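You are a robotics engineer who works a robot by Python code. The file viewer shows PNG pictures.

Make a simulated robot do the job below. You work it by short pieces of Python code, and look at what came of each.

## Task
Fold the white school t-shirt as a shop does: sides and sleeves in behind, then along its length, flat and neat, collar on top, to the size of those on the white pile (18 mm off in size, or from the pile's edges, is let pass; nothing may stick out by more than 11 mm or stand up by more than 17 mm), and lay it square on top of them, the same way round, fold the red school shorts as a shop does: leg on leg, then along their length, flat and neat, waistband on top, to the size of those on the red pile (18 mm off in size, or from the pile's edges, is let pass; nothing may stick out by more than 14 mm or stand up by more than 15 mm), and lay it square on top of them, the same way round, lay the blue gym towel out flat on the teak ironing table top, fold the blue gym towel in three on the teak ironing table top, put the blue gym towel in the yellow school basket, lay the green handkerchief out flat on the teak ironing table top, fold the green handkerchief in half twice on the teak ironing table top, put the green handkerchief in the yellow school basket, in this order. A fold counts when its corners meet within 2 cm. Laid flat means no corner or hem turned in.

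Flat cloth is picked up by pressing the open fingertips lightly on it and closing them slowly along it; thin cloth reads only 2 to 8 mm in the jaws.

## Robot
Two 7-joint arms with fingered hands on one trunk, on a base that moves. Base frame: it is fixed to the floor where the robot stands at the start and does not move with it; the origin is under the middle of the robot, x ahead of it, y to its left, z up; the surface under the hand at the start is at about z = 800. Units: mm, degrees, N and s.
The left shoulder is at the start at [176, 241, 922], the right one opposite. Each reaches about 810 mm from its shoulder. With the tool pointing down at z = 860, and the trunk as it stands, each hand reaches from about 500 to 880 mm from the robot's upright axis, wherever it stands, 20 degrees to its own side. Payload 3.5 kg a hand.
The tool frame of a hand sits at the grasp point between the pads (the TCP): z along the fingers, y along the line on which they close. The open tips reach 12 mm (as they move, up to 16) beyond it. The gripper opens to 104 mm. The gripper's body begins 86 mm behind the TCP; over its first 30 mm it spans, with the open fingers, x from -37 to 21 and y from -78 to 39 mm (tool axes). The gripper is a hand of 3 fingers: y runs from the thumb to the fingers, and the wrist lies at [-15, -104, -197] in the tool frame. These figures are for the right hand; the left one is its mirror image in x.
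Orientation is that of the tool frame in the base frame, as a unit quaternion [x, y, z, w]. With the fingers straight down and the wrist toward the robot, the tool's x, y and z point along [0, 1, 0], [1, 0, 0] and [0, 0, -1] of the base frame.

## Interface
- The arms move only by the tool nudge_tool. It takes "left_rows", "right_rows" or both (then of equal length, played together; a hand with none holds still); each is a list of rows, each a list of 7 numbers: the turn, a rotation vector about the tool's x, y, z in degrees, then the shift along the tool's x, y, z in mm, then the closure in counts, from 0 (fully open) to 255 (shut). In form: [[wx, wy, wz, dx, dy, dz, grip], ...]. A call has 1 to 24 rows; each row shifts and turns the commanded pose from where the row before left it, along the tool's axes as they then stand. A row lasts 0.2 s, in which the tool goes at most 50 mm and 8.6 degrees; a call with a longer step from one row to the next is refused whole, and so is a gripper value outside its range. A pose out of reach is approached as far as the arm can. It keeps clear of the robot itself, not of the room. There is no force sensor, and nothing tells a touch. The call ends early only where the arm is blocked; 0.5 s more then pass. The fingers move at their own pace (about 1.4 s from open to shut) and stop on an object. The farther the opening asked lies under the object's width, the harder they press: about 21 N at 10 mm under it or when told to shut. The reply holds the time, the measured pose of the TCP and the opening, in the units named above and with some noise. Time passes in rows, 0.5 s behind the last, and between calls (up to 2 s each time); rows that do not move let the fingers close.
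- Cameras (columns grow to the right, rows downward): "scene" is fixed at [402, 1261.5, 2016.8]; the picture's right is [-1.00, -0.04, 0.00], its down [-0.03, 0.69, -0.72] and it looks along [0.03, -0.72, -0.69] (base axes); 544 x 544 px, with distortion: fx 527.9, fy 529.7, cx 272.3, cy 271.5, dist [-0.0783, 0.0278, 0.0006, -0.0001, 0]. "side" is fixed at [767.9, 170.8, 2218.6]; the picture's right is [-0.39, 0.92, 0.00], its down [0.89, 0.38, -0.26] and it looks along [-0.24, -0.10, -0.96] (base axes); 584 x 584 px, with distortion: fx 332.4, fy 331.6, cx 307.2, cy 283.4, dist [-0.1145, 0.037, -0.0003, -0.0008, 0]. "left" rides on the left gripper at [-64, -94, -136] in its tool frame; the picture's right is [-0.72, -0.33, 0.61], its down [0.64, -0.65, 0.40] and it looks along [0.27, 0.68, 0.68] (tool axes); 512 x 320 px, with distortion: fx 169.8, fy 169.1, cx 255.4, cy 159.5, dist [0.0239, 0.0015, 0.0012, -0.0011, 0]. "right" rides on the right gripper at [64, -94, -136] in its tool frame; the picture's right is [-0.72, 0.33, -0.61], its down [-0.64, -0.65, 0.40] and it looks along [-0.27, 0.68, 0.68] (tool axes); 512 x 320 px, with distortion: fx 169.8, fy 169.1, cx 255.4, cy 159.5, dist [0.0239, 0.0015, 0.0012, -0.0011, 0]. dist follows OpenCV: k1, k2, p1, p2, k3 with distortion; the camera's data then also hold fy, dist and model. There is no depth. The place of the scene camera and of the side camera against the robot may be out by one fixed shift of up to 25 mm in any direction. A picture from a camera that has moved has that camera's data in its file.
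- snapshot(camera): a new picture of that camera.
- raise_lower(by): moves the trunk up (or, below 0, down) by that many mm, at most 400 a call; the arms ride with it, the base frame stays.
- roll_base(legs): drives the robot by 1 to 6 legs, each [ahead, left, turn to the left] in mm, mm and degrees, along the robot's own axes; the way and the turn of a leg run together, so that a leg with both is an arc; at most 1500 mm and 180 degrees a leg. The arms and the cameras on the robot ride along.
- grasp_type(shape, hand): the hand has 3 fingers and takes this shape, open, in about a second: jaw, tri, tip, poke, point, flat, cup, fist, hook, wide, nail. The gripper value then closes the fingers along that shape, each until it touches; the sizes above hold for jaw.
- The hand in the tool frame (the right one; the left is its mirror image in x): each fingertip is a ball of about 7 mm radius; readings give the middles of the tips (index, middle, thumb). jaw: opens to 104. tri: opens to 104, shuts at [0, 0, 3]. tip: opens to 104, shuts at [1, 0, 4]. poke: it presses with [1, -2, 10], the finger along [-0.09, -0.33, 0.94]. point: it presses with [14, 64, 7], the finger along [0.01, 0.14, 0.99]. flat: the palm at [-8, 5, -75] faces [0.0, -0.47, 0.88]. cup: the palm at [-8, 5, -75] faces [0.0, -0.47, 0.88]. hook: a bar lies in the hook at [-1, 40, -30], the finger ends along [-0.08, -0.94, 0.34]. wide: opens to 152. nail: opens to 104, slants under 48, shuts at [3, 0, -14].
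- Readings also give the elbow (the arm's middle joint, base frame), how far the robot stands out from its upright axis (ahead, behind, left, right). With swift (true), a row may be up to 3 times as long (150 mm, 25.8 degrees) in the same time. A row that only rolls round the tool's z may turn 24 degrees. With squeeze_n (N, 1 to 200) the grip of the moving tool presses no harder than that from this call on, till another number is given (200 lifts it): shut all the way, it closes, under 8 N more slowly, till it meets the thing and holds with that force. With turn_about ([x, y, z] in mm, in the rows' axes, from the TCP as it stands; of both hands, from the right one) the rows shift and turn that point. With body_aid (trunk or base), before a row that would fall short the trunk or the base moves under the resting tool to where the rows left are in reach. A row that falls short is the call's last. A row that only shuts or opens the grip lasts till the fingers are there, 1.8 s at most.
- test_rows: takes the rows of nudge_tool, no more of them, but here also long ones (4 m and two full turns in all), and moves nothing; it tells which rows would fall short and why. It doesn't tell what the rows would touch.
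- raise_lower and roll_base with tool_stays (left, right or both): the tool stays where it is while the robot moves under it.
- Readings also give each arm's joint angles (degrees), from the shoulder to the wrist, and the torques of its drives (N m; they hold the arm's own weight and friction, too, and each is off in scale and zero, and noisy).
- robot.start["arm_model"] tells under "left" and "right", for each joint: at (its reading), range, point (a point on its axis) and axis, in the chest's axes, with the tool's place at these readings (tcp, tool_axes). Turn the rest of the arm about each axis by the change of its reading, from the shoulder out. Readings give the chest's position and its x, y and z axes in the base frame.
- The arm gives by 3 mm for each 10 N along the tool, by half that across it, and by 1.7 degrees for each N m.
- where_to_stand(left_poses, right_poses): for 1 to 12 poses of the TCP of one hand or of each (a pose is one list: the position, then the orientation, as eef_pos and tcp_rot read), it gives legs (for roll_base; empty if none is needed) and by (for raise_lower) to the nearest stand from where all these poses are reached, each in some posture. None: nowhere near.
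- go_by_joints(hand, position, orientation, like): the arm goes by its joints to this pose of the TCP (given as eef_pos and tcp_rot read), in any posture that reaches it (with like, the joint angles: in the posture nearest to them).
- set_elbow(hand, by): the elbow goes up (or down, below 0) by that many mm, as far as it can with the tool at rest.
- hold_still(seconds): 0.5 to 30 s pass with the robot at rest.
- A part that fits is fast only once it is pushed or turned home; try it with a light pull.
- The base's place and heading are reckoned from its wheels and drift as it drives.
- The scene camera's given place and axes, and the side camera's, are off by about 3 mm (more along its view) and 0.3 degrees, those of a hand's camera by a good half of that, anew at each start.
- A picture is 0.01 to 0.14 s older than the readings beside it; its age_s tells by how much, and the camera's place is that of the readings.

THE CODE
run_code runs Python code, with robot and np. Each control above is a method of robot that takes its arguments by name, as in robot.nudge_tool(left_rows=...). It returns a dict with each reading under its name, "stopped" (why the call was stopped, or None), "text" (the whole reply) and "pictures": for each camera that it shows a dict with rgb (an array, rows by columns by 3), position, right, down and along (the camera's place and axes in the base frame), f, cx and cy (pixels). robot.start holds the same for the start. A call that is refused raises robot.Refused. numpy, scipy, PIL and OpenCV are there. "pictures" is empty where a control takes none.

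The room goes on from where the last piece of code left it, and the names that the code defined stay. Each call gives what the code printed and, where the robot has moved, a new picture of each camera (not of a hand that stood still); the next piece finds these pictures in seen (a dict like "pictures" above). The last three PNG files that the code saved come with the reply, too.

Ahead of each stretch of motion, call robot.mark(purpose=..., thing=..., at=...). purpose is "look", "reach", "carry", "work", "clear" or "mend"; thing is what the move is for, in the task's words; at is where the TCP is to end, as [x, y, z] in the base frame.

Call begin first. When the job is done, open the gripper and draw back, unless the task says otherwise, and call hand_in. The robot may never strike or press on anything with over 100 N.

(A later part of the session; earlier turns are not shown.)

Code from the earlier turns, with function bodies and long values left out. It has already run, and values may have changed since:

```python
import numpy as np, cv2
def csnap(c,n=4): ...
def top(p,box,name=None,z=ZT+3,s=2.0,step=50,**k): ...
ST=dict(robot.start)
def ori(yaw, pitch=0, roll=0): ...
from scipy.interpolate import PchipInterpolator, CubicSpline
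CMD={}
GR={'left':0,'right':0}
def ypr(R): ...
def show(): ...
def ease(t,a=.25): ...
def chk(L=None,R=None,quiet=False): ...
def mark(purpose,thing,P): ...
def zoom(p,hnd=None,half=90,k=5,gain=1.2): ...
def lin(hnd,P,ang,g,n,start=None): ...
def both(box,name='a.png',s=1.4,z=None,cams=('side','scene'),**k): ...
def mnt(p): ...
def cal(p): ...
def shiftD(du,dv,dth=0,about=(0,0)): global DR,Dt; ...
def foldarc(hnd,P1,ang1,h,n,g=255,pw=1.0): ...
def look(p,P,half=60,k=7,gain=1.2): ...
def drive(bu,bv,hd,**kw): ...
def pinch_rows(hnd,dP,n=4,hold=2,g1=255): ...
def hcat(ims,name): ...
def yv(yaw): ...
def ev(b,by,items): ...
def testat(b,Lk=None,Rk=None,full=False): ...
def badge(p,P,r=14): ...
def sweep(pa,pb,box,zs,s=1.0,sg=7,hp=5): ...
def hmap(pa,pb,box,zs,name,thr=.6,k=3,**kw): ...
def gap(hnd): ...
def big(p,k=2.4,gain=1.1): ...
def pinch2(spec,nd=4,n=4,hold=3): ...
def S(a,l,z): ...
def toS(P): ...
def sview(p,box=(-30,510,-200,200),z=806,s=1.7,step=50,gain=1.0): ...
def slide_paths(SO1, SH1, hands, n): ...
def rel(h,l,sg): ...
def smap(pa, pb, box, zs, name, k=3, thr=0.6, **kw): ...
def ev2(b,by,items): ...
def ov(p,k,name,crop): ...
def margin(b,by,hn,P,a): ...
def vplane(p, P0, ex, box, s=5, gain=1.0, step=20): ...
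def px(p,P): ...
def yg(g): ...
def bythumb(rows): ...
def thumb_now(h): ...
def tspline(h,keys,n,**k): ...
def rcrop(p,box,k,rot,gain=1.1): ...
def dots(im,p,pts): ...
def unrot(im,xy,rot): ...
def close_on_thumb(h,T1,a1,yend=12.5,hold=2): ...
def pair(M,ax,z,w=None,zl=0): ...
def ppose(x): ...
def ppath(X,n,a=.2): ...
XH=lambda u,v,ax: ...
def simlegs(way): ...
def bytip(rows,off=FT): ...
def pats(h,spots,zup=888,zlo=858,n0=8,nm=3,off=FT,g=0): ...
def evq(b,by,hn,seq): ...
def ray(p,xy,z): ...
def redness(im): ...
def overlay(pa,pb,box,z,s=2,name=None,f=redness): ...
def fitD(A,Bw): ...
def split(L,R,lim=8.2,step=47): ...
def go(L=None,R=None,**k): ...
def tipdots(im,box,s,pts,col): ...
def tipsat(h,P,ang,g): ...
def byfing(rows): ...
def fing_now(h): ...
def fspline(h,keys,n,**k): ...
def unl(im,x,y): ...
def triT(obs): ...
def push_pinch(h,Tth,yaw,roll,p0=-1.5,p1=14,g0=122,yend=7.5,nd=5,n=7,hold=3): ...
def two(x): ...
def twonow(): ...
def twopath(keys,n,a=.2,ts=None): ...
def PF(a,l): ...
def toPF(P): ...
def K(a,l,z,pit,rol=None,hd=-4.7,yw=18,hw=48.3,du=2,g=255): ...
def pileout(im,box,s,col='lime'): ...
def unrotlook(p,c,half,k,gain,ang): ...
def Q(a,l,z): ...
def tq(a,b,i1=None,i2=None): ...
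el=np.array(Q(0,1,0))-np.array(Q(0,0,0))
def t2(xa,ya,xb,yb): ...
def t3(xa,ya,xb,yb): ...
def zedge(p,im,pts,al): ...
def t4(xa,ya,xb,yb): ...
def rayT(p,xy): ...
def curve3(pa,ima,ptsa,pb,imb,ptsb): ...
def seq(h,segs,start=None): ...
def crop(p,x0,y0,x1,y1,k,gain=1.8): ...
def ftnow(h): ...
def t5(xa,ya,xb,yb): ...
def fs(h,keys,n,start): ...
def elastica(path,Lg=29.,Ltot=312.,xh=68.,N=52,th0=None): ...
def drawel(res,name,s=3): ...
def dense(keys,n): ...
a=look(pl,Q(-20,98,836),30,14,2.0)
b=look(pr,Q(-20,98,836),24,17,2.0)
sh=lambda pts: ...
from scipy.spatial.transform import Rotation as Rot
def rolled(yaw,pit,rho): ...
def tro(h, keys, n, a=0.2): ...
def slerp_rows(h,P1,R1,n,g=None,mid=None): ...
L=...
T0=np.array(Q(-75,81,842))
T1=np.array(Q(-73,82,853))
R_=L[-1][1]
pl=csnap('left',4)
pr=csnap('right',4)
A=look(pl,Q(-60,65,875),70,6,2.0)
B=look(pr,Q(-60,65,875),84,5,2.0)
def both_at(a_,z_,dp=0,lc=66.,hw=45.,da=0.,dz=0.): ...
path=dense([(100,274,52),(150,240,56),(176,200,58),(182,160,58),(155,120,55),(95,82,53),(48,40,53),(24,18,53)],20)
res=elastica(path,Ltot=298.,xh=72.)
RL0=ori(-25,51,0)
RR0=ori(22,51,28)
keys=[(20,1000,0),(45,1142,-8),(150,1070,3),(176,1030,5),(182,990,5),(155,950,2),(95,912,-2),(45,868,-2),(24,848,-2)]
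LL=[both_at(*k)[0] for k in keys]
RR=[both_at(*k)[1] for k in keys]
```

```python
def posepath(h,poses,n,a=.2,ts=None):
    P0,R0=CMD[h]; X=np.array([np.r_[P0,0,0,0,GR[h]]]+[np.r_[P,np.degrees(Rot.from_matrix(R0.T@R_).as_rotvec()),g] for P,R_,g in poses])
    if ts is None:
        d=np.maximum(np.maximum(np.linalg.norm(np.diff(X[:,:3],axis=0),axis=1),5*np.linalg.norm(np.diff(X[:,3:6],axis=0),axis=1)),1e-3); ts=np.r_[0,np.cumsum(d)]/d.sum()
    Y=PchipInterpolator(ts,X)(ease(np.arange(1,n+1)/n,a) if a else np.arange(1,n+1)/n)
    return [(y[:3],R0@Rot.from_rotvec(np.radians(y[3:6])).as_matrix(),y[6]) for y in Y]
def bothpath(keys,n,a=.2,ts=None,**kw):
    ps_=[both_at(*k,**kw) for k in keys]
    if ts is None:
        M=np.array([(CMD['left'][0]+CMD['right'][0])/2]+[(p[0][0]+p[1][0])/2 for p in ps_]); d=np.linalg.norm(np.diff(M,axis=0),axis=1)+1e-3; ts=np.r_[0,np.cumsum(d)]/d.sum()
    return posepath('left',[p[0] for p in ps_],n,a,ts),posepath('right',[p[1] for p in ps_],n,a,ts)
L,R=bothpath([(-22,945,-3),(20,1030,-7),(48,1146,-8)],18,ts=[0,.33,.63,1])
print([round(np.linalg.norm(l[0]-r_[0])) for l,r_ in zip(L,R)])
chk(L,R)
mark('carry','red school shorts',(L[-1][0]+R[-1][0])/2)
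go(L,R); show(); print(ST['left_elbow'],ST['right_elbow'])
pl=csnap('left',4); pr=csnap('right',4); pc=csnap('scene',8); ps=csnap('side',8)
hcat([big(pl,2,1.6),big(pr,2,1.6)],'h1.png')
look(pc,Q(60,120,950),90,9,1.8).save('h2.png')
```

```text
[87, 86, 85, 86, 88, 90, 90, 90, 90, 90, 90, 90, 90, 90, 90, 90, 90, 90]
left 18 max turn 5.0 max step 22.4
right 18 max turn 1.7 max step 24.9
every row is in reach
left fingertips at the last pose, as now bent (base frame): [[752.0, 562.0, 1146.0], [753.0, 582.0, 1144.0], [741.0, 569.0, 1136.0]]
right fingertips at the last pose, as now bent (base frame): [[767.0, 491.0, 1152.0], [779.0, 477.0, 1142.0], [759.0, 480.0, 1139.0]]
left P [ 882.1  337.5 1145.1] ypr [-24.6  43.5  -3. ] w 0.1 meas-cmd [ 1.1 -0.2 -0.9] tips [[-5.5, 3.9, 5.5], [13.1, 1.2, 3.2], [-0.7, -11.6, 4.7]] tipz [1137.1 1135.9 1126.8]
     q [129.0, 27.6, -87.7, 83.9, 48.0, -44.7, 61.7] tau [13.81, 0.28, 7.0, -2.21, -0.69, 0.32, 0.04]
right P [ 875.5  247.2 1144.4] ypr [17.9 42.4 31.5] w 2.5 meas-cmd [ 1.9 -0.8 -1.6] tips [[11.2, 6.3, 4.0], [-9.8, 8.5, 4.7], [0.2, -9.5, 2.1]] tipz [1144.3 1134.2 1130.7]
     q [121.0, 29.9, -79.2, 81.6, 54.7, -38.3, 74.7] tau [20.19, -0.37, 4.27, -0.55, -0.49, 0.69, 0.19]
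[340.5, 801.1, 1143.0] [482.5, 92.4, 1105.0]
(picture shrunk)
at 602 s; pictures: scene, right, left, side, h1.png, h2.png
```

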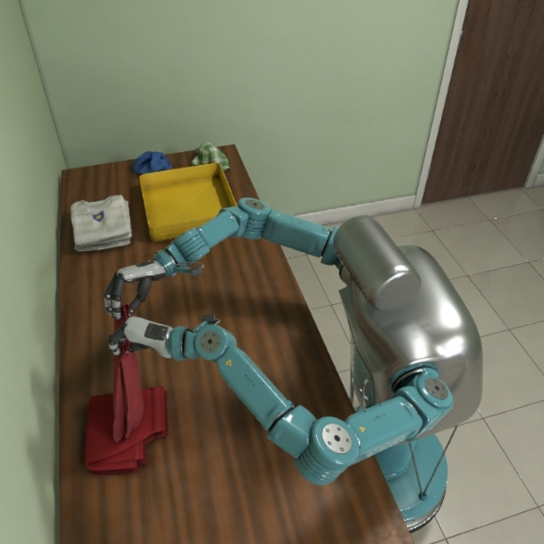

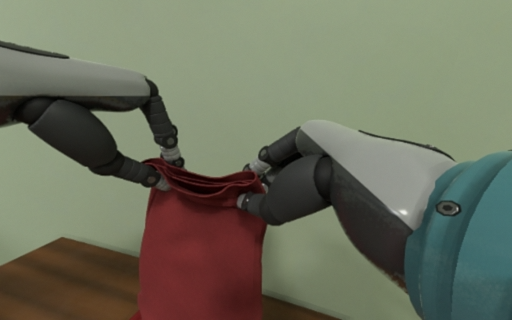

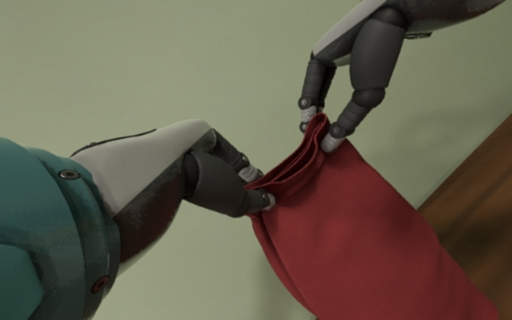

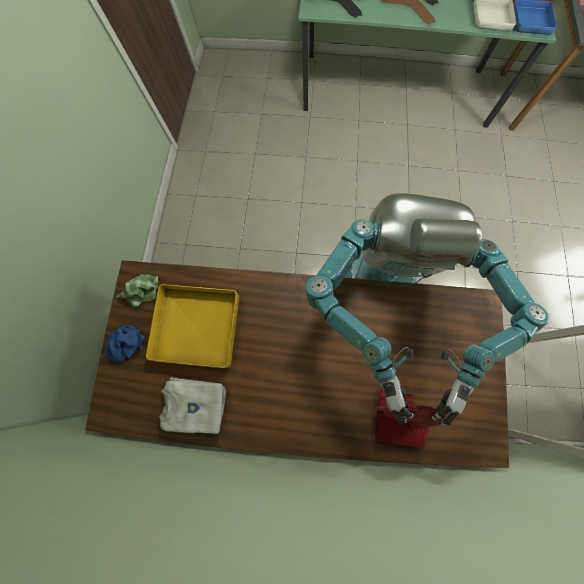

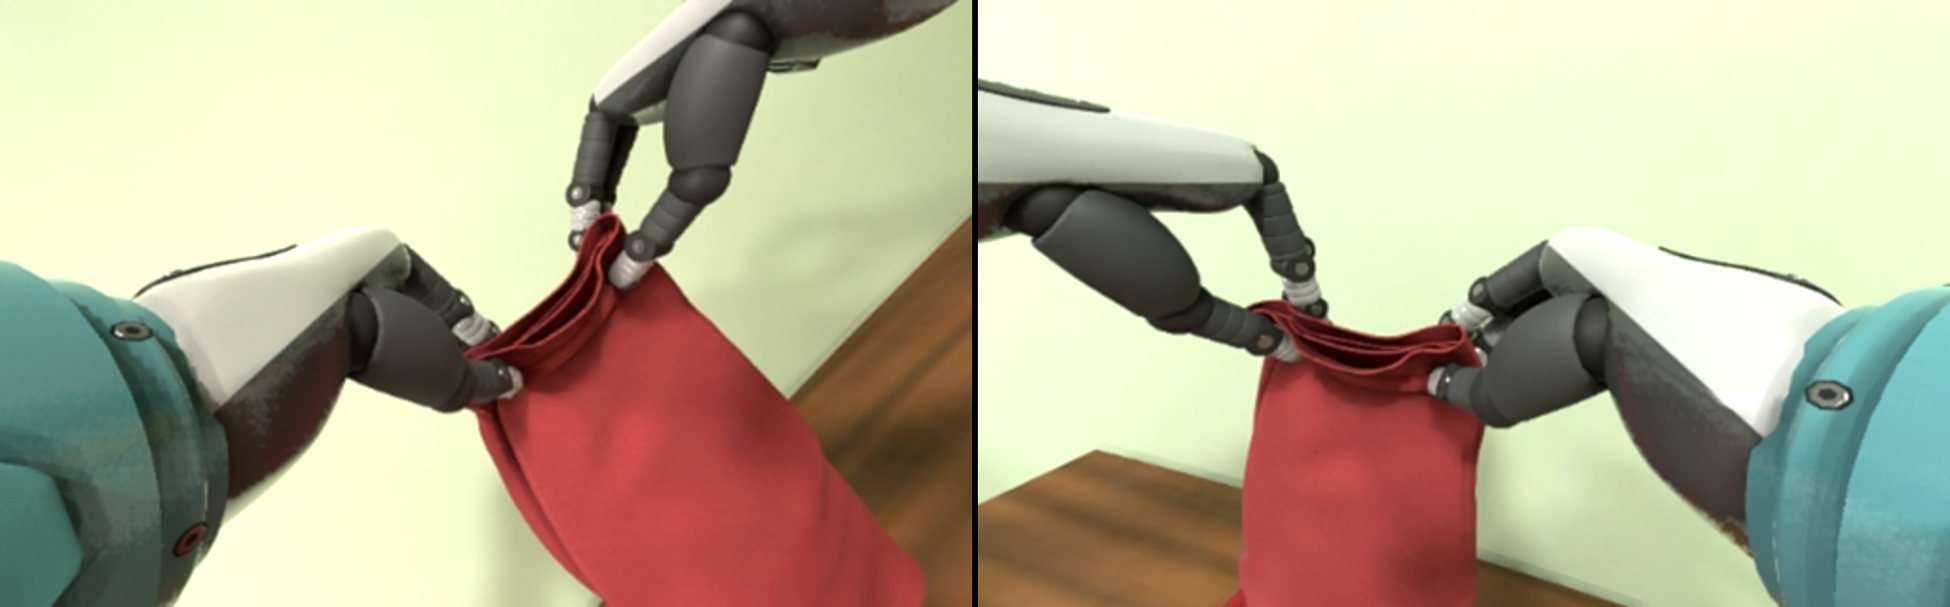

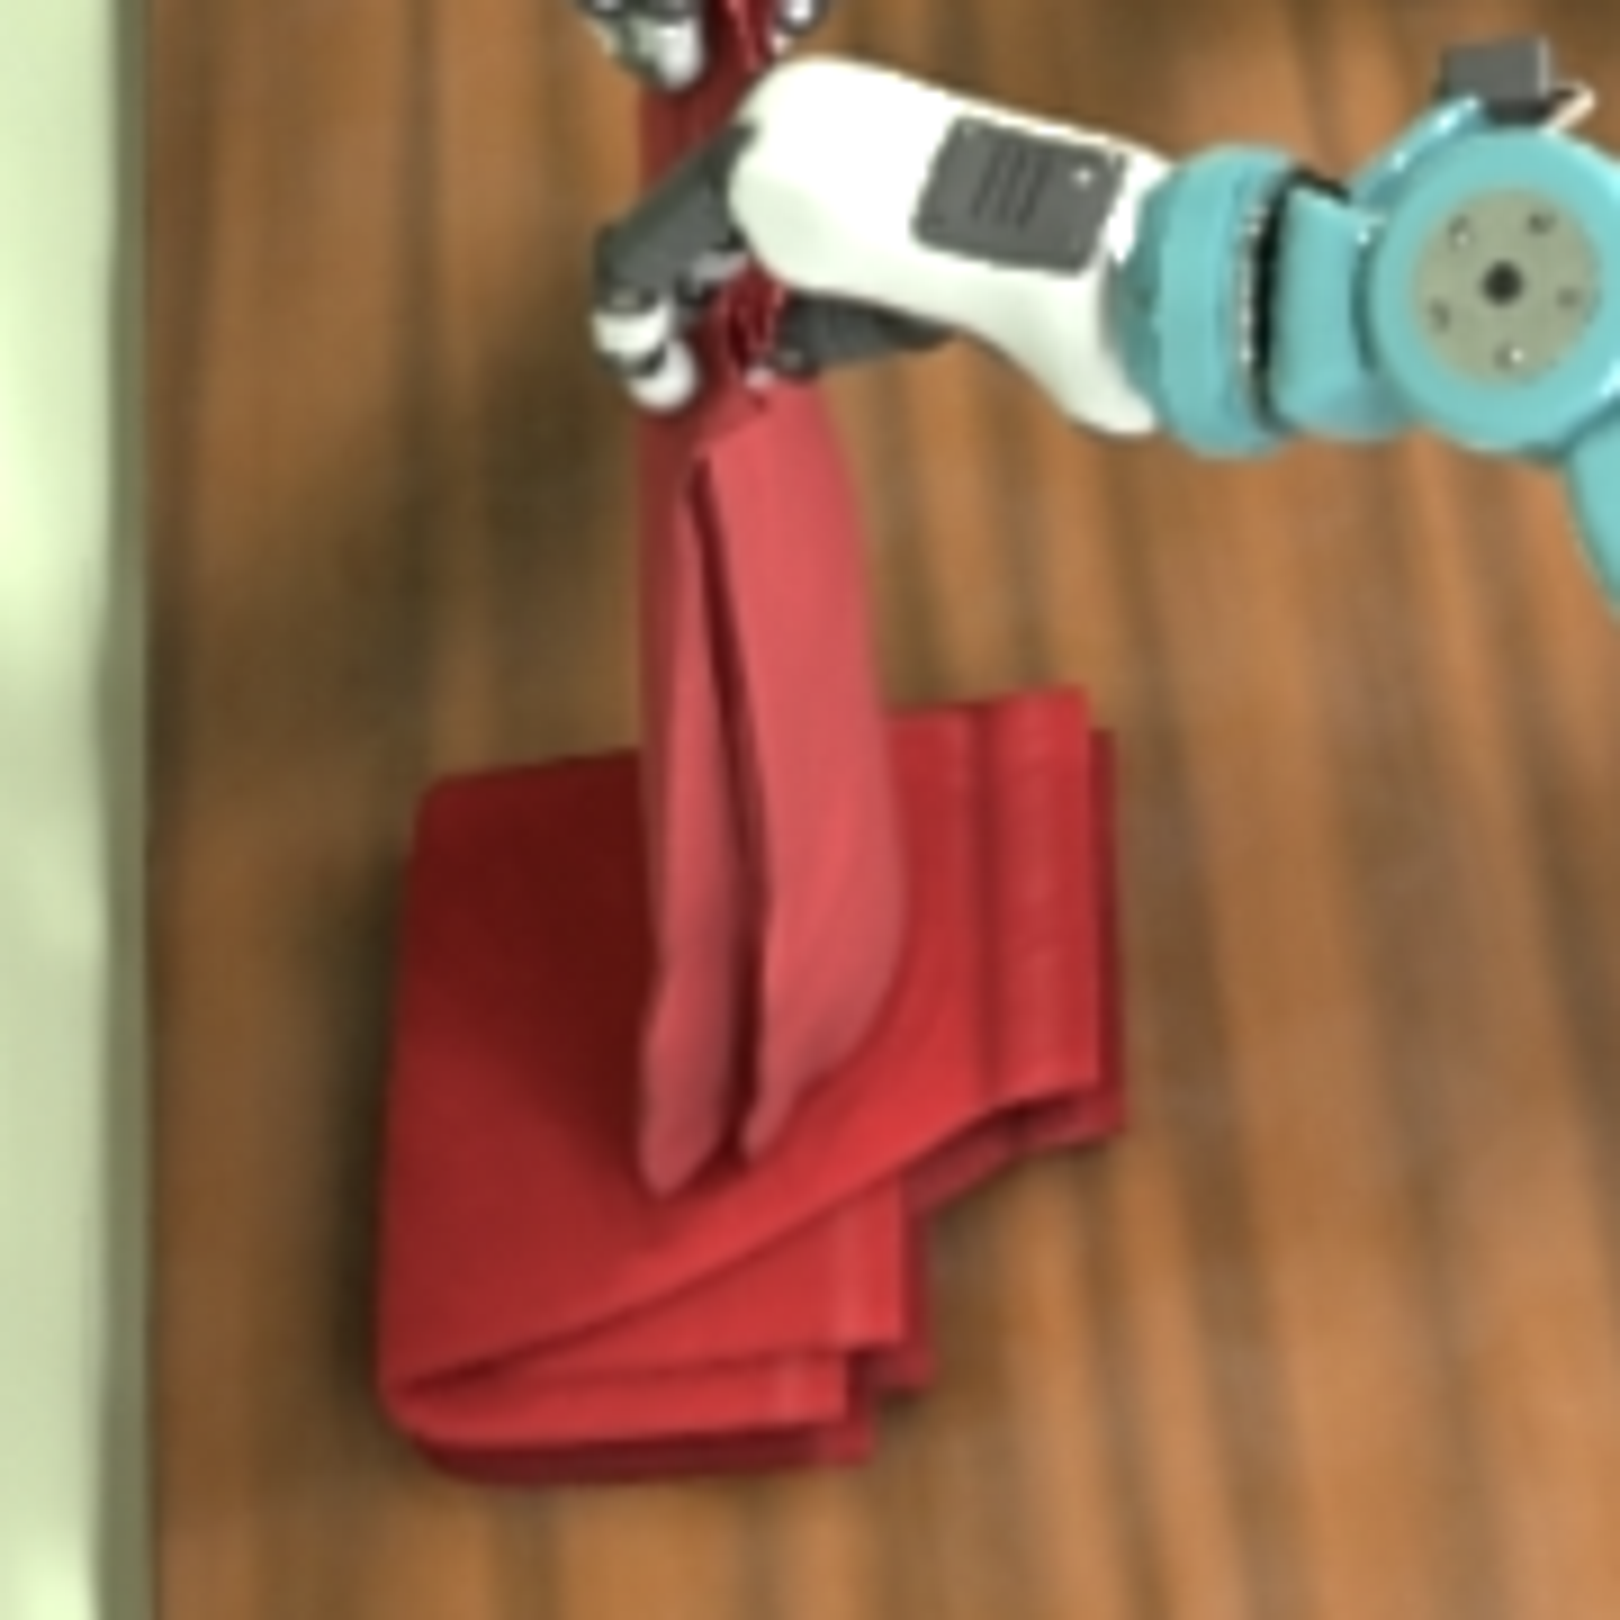

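```python
import time,inspect
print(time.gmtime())
show()
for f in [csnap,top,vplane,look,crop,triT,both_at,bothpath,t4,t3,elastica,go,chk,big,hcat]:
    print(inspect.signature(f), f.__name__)
pc=csnap('scene',4); ps=csnap('side',4); pl=csnap('left',3); pr=csnap('right',3)
hcat([look(pc,Q(80,90,960),90,5,1.3),look(ps,Q(80,90,960),70,6.4,1.3)],'a.png')
hcat([big(pl,2,1.2)],'b.png'); hcat([big(pr,2,1.2)],'c.png')
```

```text
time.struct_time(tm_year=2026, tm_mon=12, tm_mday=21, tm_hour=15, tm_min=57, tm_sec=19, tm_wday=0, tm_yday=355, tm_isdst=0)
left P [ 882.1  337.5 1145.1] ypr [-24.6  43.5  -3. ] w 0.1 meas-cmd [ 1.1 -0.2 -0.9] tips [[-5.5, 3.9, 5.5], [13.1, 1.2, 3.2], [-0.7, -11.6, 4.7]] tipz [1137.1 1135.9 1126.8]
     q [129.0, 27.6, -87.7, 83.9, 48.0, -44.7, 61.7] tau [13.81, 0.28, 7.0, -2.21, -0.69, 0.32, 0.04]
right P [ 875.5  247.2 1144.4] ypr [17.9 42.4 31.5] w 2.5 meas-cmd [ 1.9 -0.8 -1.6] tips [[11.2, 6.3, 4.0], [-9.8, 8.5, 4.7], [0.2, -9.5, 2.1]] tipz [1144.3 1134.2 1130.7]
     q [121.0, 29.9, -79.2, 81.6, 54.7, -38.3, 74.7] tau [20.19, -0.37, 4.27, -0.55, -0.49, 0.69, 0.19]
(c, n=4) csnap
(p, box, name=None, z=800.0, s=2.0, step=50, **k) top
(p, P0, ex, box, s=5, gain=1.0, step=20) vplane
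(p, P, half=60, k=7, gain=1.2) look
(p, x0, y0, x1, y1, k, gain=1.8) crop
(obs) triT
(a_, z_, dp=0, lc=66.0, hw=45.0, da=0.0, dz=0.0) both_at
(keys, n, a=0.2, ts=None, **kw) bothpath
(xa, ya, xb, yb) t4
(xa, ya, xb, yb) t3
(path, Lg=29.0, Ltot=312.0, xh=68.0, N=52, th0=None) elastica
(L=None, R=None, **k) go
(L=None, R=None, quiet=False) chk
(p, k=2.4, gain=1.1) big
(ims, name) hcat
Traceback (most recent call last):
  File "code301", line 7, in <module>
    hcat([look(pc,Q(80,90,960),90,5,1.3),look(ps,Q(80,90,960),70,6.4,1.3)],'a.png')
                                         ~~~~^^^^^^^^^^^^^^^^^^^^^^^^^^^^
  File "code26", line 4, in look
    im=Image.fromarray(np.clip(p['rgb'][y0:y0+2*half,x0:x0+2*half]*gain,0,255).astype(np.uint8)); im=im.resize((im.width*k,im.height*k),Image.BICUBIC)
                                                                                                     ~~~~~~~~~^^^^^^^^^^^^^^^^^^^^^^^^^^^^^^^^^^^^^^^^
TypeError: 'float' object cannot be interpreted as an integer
at 602 s; pictures: none, as the robot has not moved
```

```python
hcat([look(pc,Q(80,90,960),90,5,1.3),look(ps,Q(80,90,960),75,6,1.3)],'a.png')
hcat([big(pl,2,1.2)],'b.png'); hcat([big(pr,2,1.2)],'c.png')
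print(px(pc,Q(80,90,960)),px(ps,Q(80,90,960)))
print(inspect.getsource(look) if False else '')
```

```text
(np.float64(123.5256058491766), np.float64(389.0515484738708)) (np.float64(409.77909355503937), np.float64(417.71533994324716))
at 602 s; pictures: a.png, b.png, c.png
```

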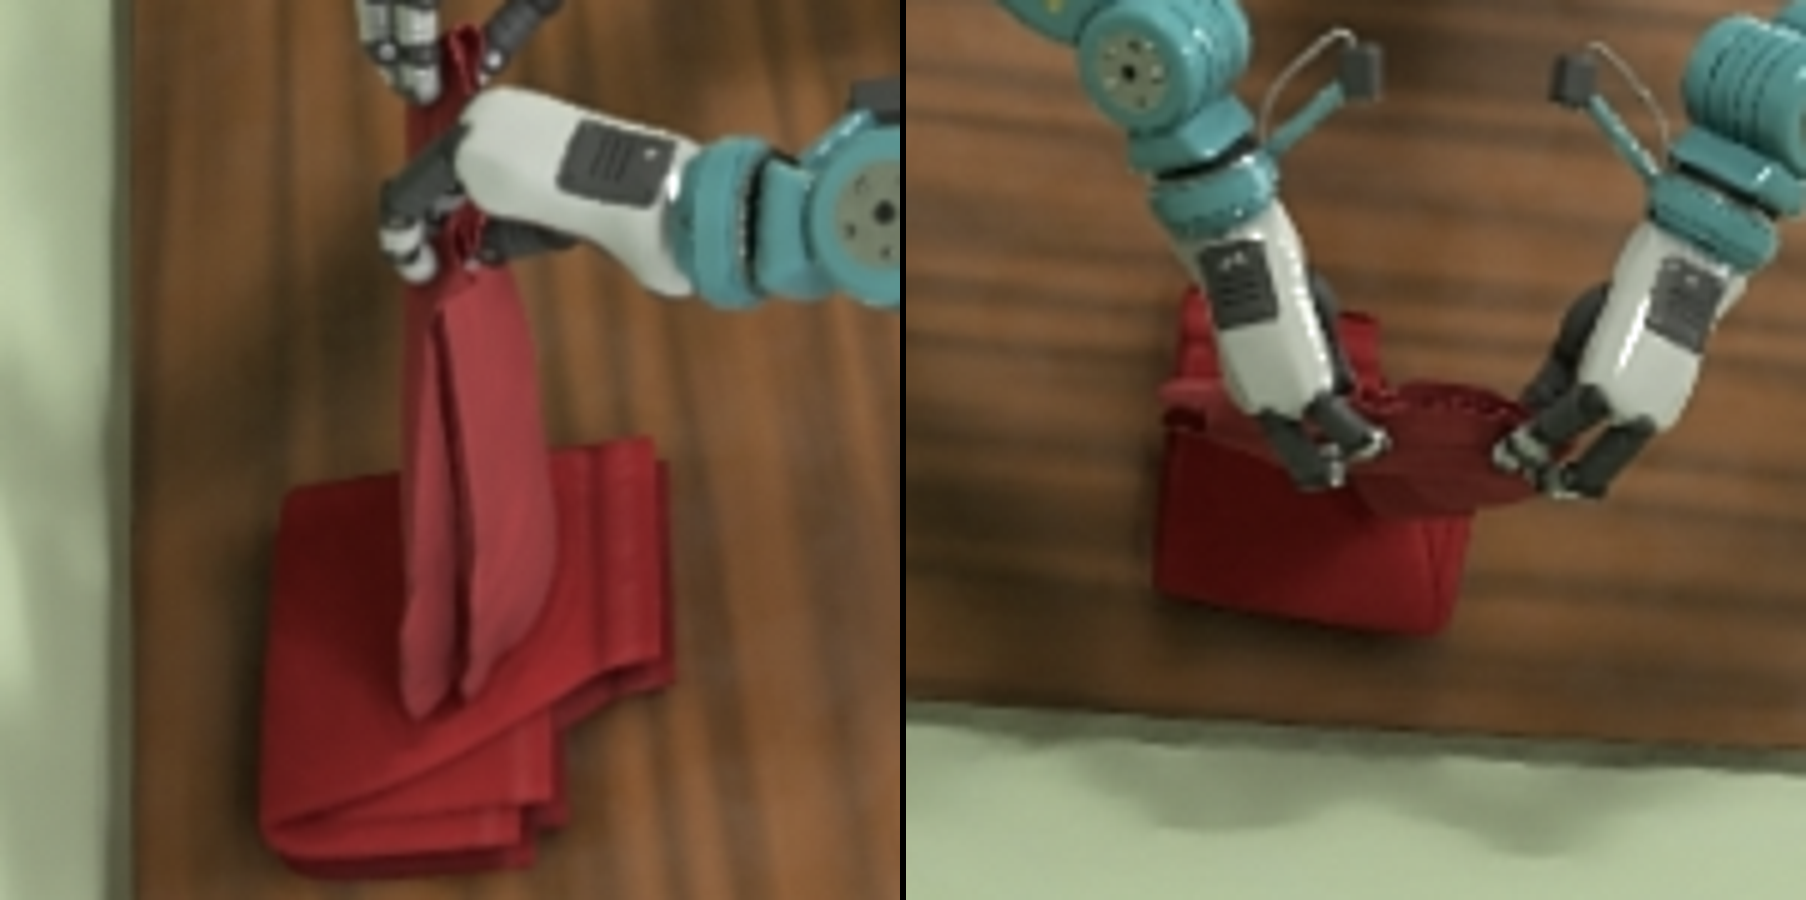

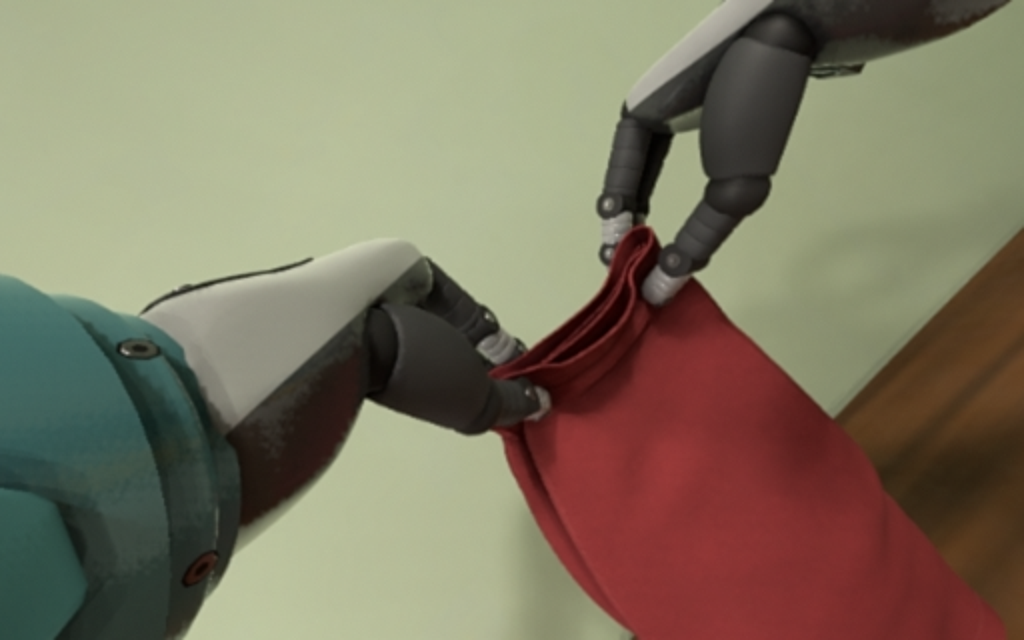

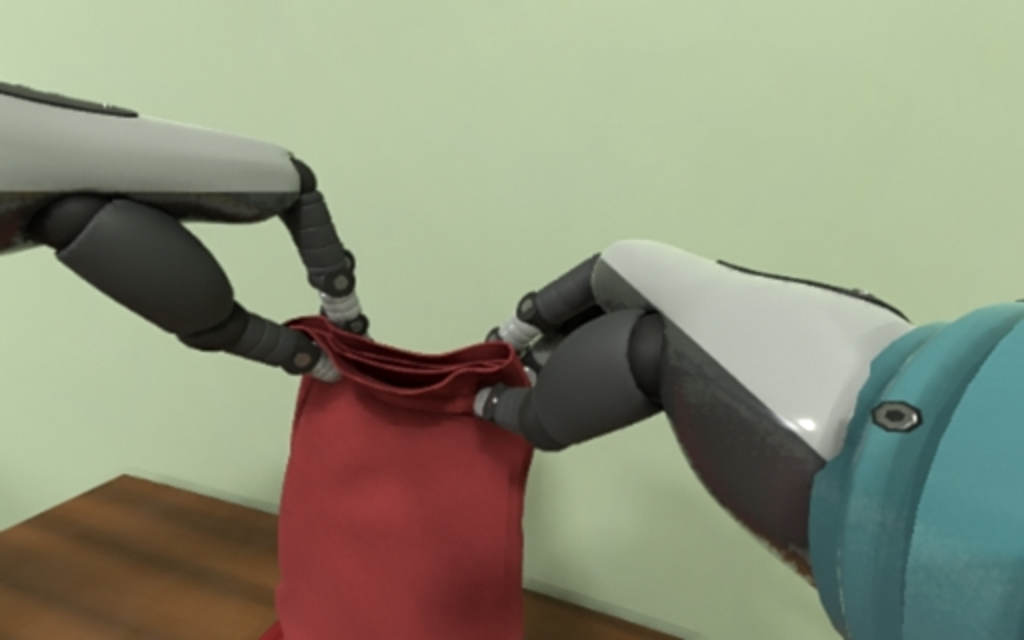

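```python
pc=csnap('scene',8); ps=csnap('side',8)
A_=crop(pc,100,380,160,460,11,1.7); B_=crop(ps,365,385,425,445,14,2.2)
hcat([A_,B_],'a.png')
print(A_.size,B_.size)
import inspect
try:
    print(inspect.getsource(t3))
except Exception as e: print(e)
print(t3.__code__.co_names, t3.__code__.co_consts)
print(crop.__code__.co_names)
```

```text
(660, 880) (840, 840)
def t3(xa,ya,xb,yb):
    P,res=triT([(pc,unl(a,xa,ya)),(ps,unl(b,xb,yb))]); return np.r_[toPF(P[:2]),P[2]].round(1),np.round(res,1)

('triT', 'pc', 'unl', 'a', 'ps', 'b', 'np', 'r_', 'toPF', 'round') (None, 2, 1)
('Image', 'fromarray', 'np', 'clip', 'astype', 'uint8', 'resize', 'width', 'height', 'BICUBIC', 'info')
at 602 s; pictures: a.png
```

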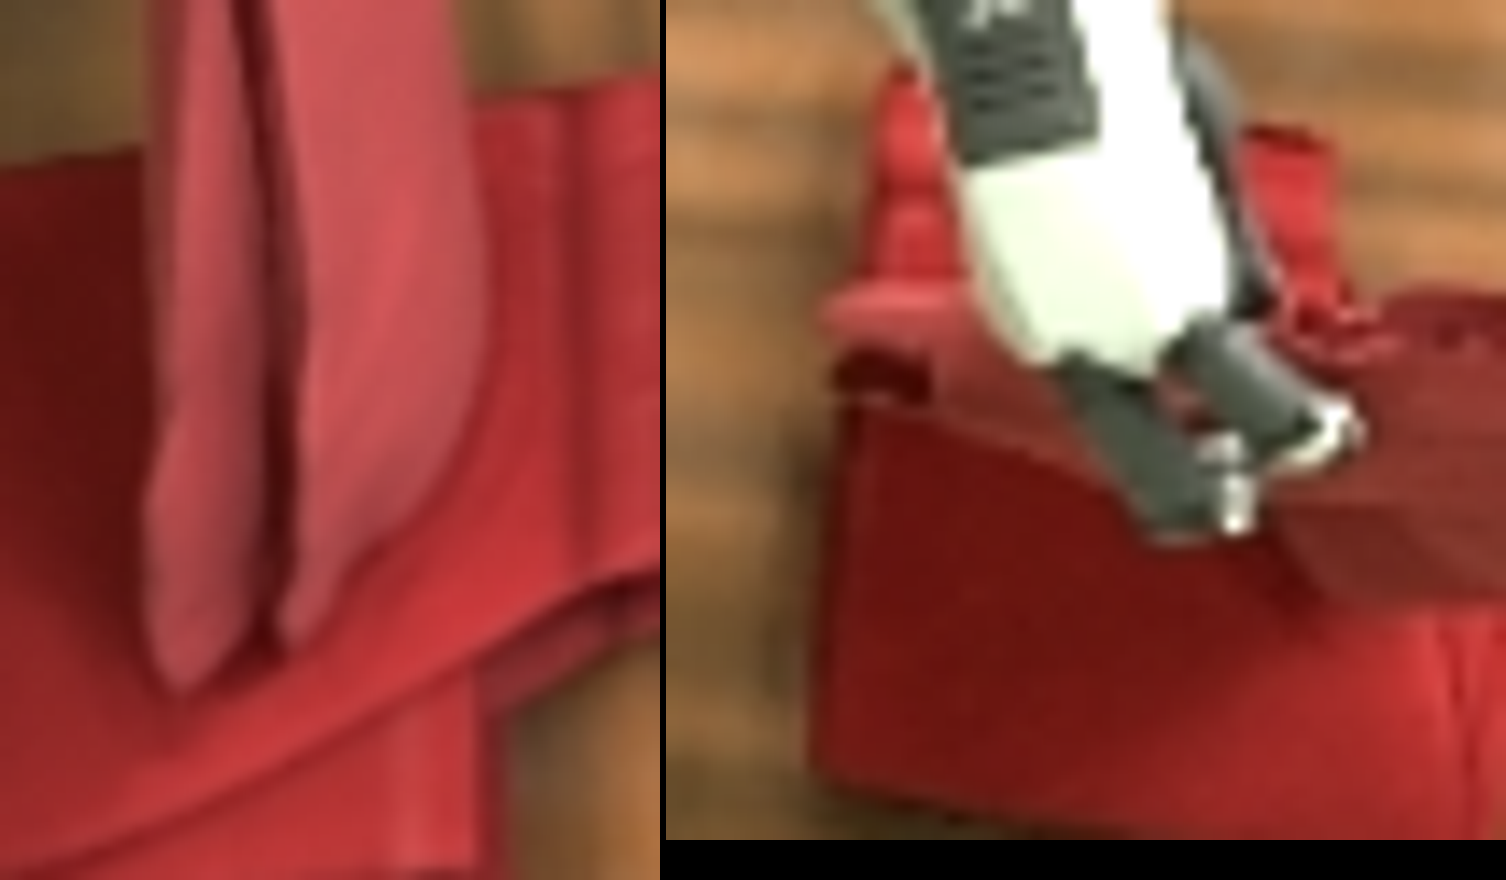

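```python
for nm,p,im,xy in [('O left',pc,A_,(183,695)),('I left',pc,A_,(292,655)),('I crease',ps,B_,(821-666,320)),('O crease',ps,B_,(830-666,400))]:
    q=unl(im,*xy)
    print(nm,np.round(q,1),[(z,np.round(toPF(np.array(ray(p,q,z))),0).tolist()) for z in (830,845,860,875,890)])
im=ps.copy()
a1=look(ps,Q(80,150,900),45,10,1.9)
hcat([a1],'a.png')
for z in (830,860): print(z,[np.round(px(ps,Q(a_,l_,z)),1) for a_,l_ in [(80,200),(100,200),(80,0),(100,0)]])
print(a1.info)
```

```text
O left [116.1 442.7] [(830, [124.0, 151.0]), (845, [120.0, 160.0]), (860, [117.0, 169.0]), (875, [114.0, 177.0]), (890, [111.0, 186.0])]
I left [126. 439.] [(830, [99.0, 146.0]), (845, [97.0, 154.0]), (860, [94.0, 163.0]), (875, [91.0, 172.0]), (890, [88.0, 181.0])]
I crease [375.6 407.4] [(830, [70.0, -11.0]), (845, [69.0, -15.0]), (860, [68.0, -18.0]), (875, [67.0, -21.0]), (890, [66.0, -24.0])]
O crease [376.2 413.1] [(830, [92.0, -6.0]), (845, [90.0, -9.0]), (860, [89.0, -12.0]), (875, [88.0, -16.0]), (890, [87.0, -19.0])]
830 [array([426.9, 417.5]), array([426.5, 422.6]), array([378.1, 410.3]), array([377.4, 415.4])]
860 [array([429.6, 418.4]), array([429.1, 423.7]), array([379.6, 411.1]), array([379. , 416.4])]
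{'map': (375, 372, 10)}
at 602 s; pictures: a.png
```

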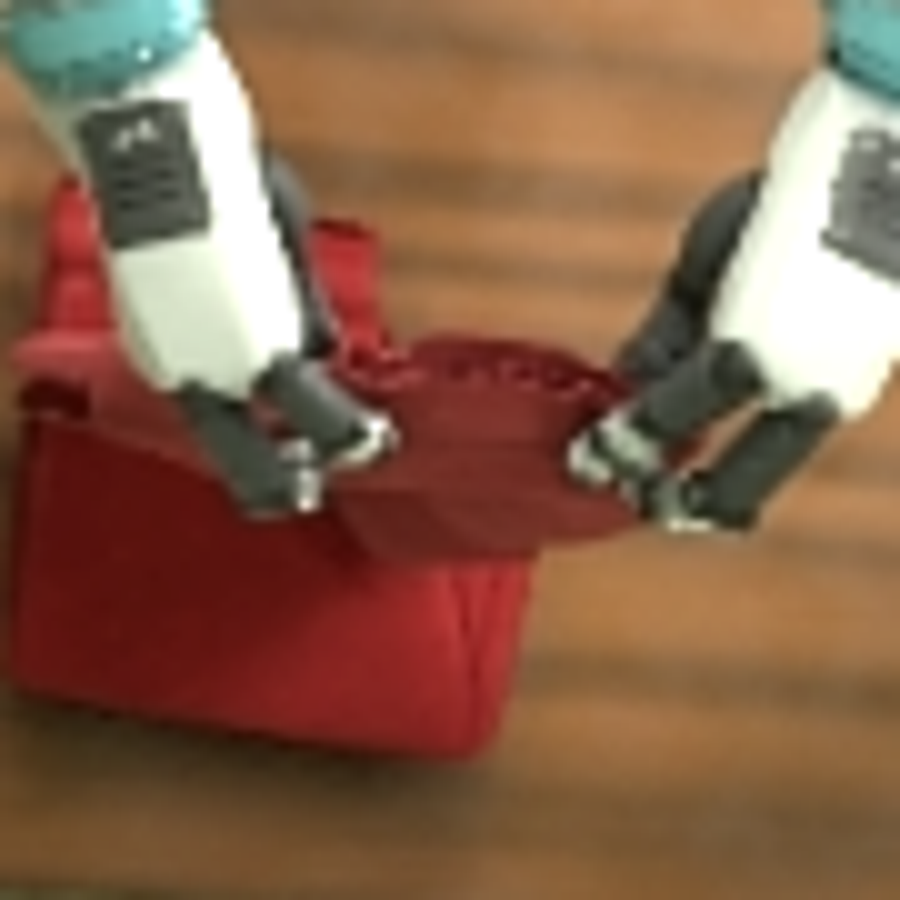

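```python
ims=[]
for l_ in (60,125,165):
    ims.append(vplane(pc,Q(0,l_,0)[:2],-4.7,(-20,160,800,1180),s=2.6,gain=1.6,step=20))
hcat(ims,'a.png')
```

```text
at 602 s; pictures: a.png
```

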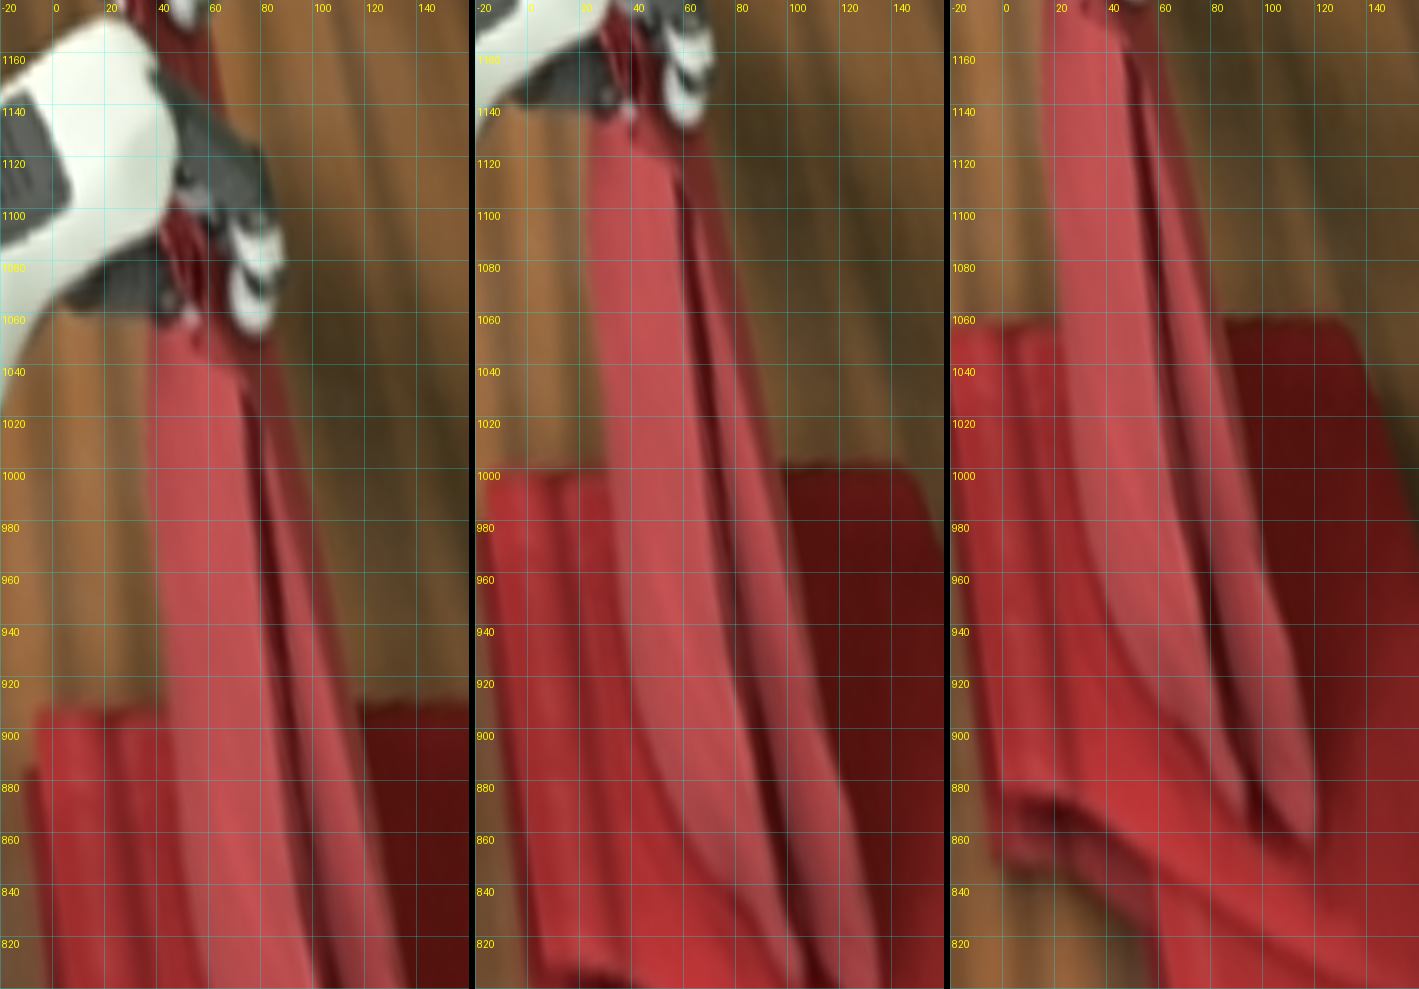

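```python
L,R=bothpath([(8,1146,-8)],6,dz=4,lc=68,hw=46)
print(chk(L,R))
mark('carry','red school shorts',Q(8,68,1146))
go(L,R); 
def view(zc=900):
    global pc,ps,a,b
    pc=csnap('scene',6); ps=csnap('side',6)
    a=look(pc,Q(90,100,zc),75,6,1.6); b=look(ps,Q(90,100,zc),50,9,1.9)
    hcat([a,b],'a.png')
view()
print(ST['left_elbow'],ST['right_elbow'])
```

```text
left 6 max turn 0.0 max step 8.4
right 6 max turn 0.0 max step 8.4
every row is in reach
left fingertips at the last pose, as now bent (base frame): [[712.0, 557.0, 1150.0], [712.0, 576.0, 1148.0], [701.0, 563.0, 1139.0]]
right fingertips at the last pose, as now bent (base frame): [[727.0, 484.0, 1148.0], [740.0, 470.0, 1138.0], [719.0, 473.0, 1135.0]]
True
[325.3, 816.3, 1145.1] [479.2, 67.5, 1102.9]
at 604 s; pictures: scene, right, left, side, a.png
```

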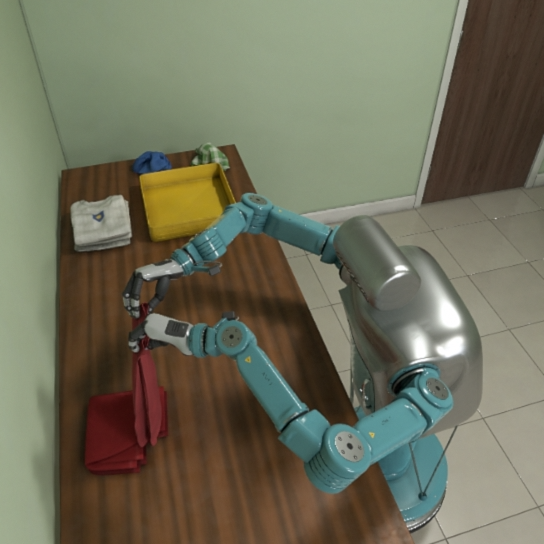

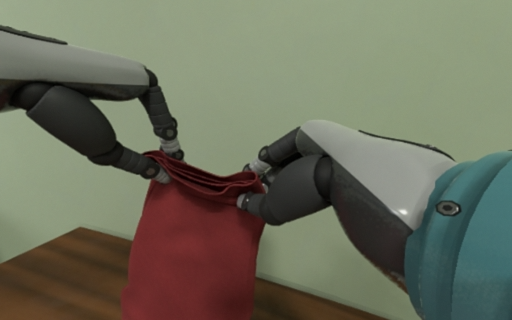

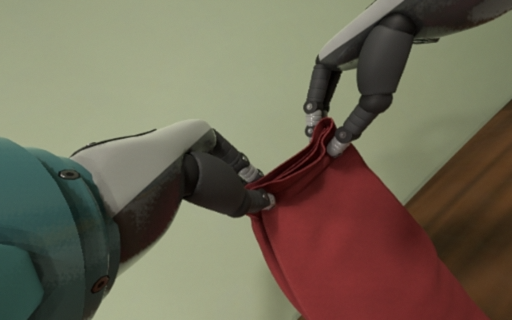

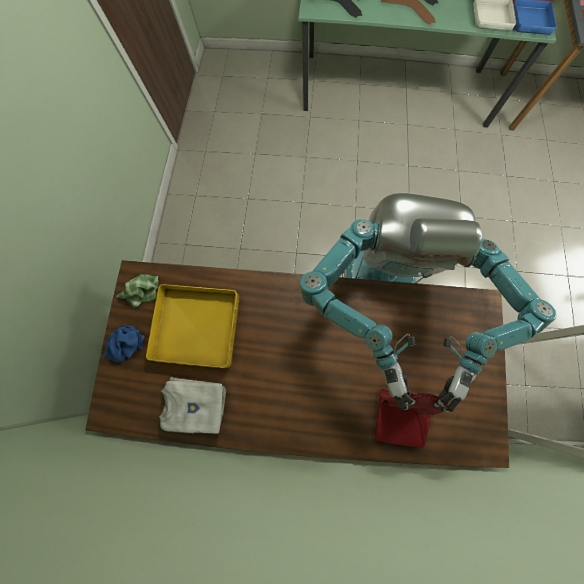

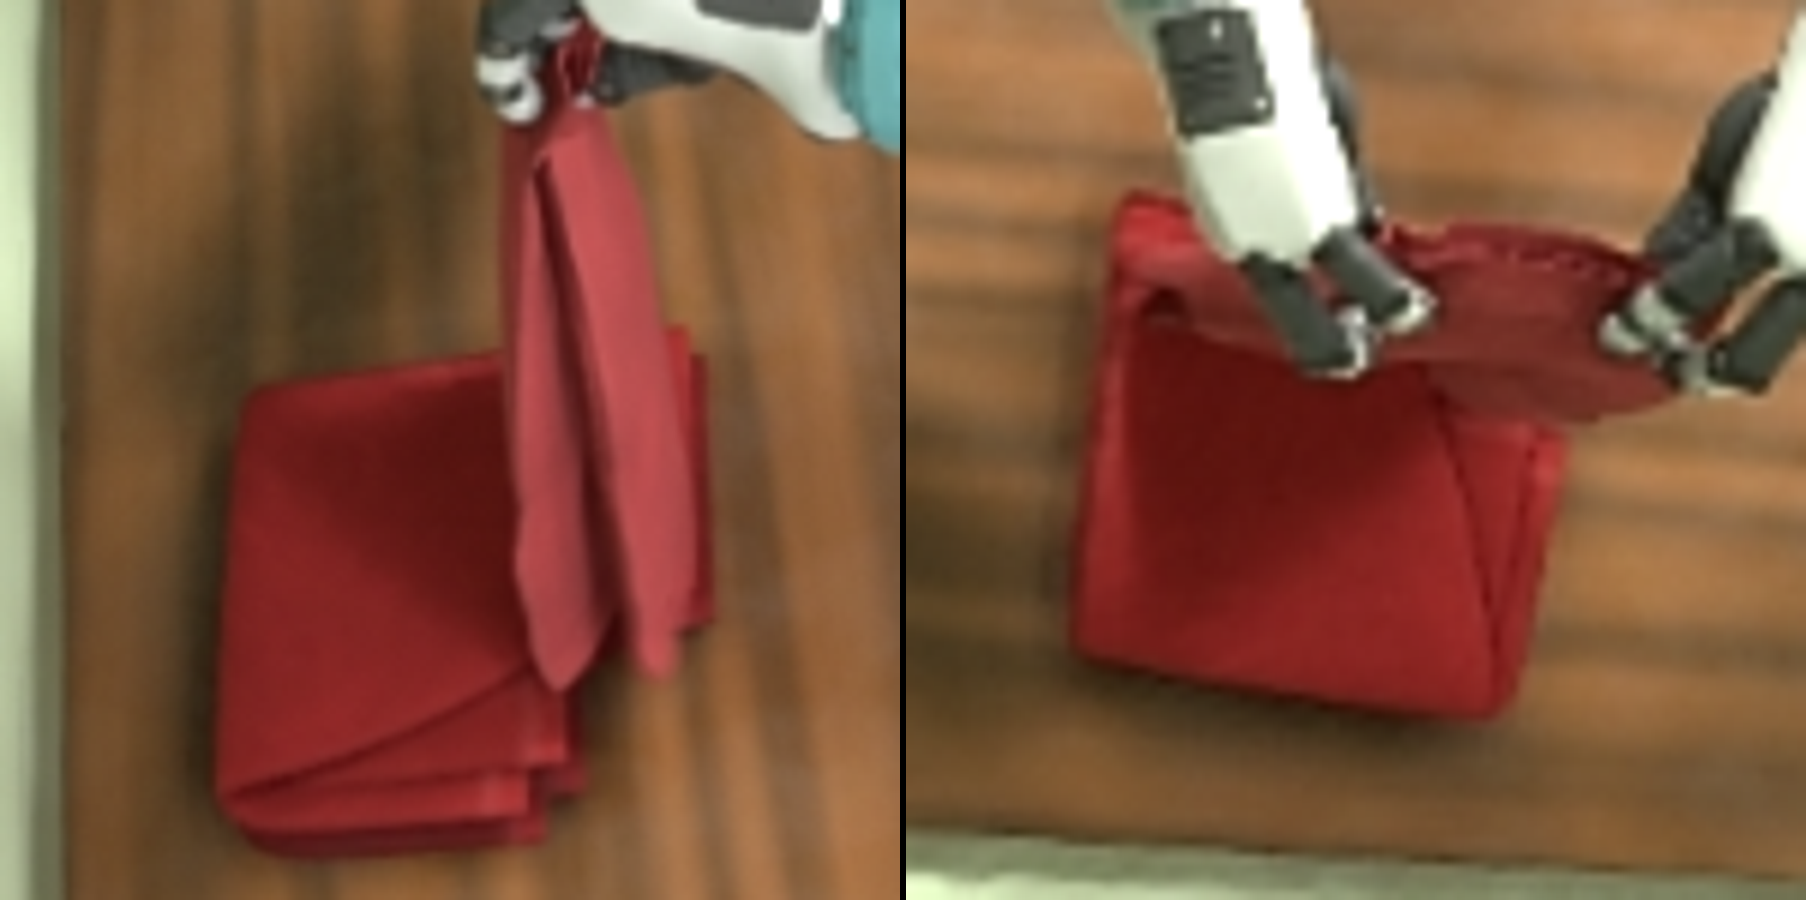

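```python
def rz(nm,p,im,xy,zs=(830,840,850,860)):
    q=unl(im,*xy); print(nm,[(z,np.round(toPF(np.array(ray(p,q,z))),0).tolist()) for z in zs])
rz('O left',pc,a,(557,692)); rz('I left',pc,a,(655,680)); rz('I crease',ps,b,(1120-906,272)); rz('O crease',ps,b,(1135-906,322))
ims=[]
for l_ in (125,175):
    ims.append(vplane(pc,Q(0,l_,0)[:2],-4.7,(-60,120,800,1180),s=2.6,gain=1.6,step=20))
ims.append(crop(ps,368,385,408,425,20,2.4))
hcat(ims,'a.png')
```

```text
O left [(830, [63.0, 173.0]), (840, [61.0, 179.0]), (850, [60.0, 185.0]), (860, [58.0, 190.0])]
I left [(830, [23.0, 175.0]), (840, [22.0, 181.0]), (850, [21.0, 187.0]), (860, [20.0, 192.0])]
I crease [(830, [30.0, 3.0]), (840, [30.0, 1.0]), (850, [29.0, -2.0]), (860, [29.0, -4.0])]
O crease [(830, [51.0, 12.0]), (840, [50.0, 10.0]), (850, [50.0, 8.0]), (860, [49.0, 5.0])]
at 604 s; pictures: a.png
```

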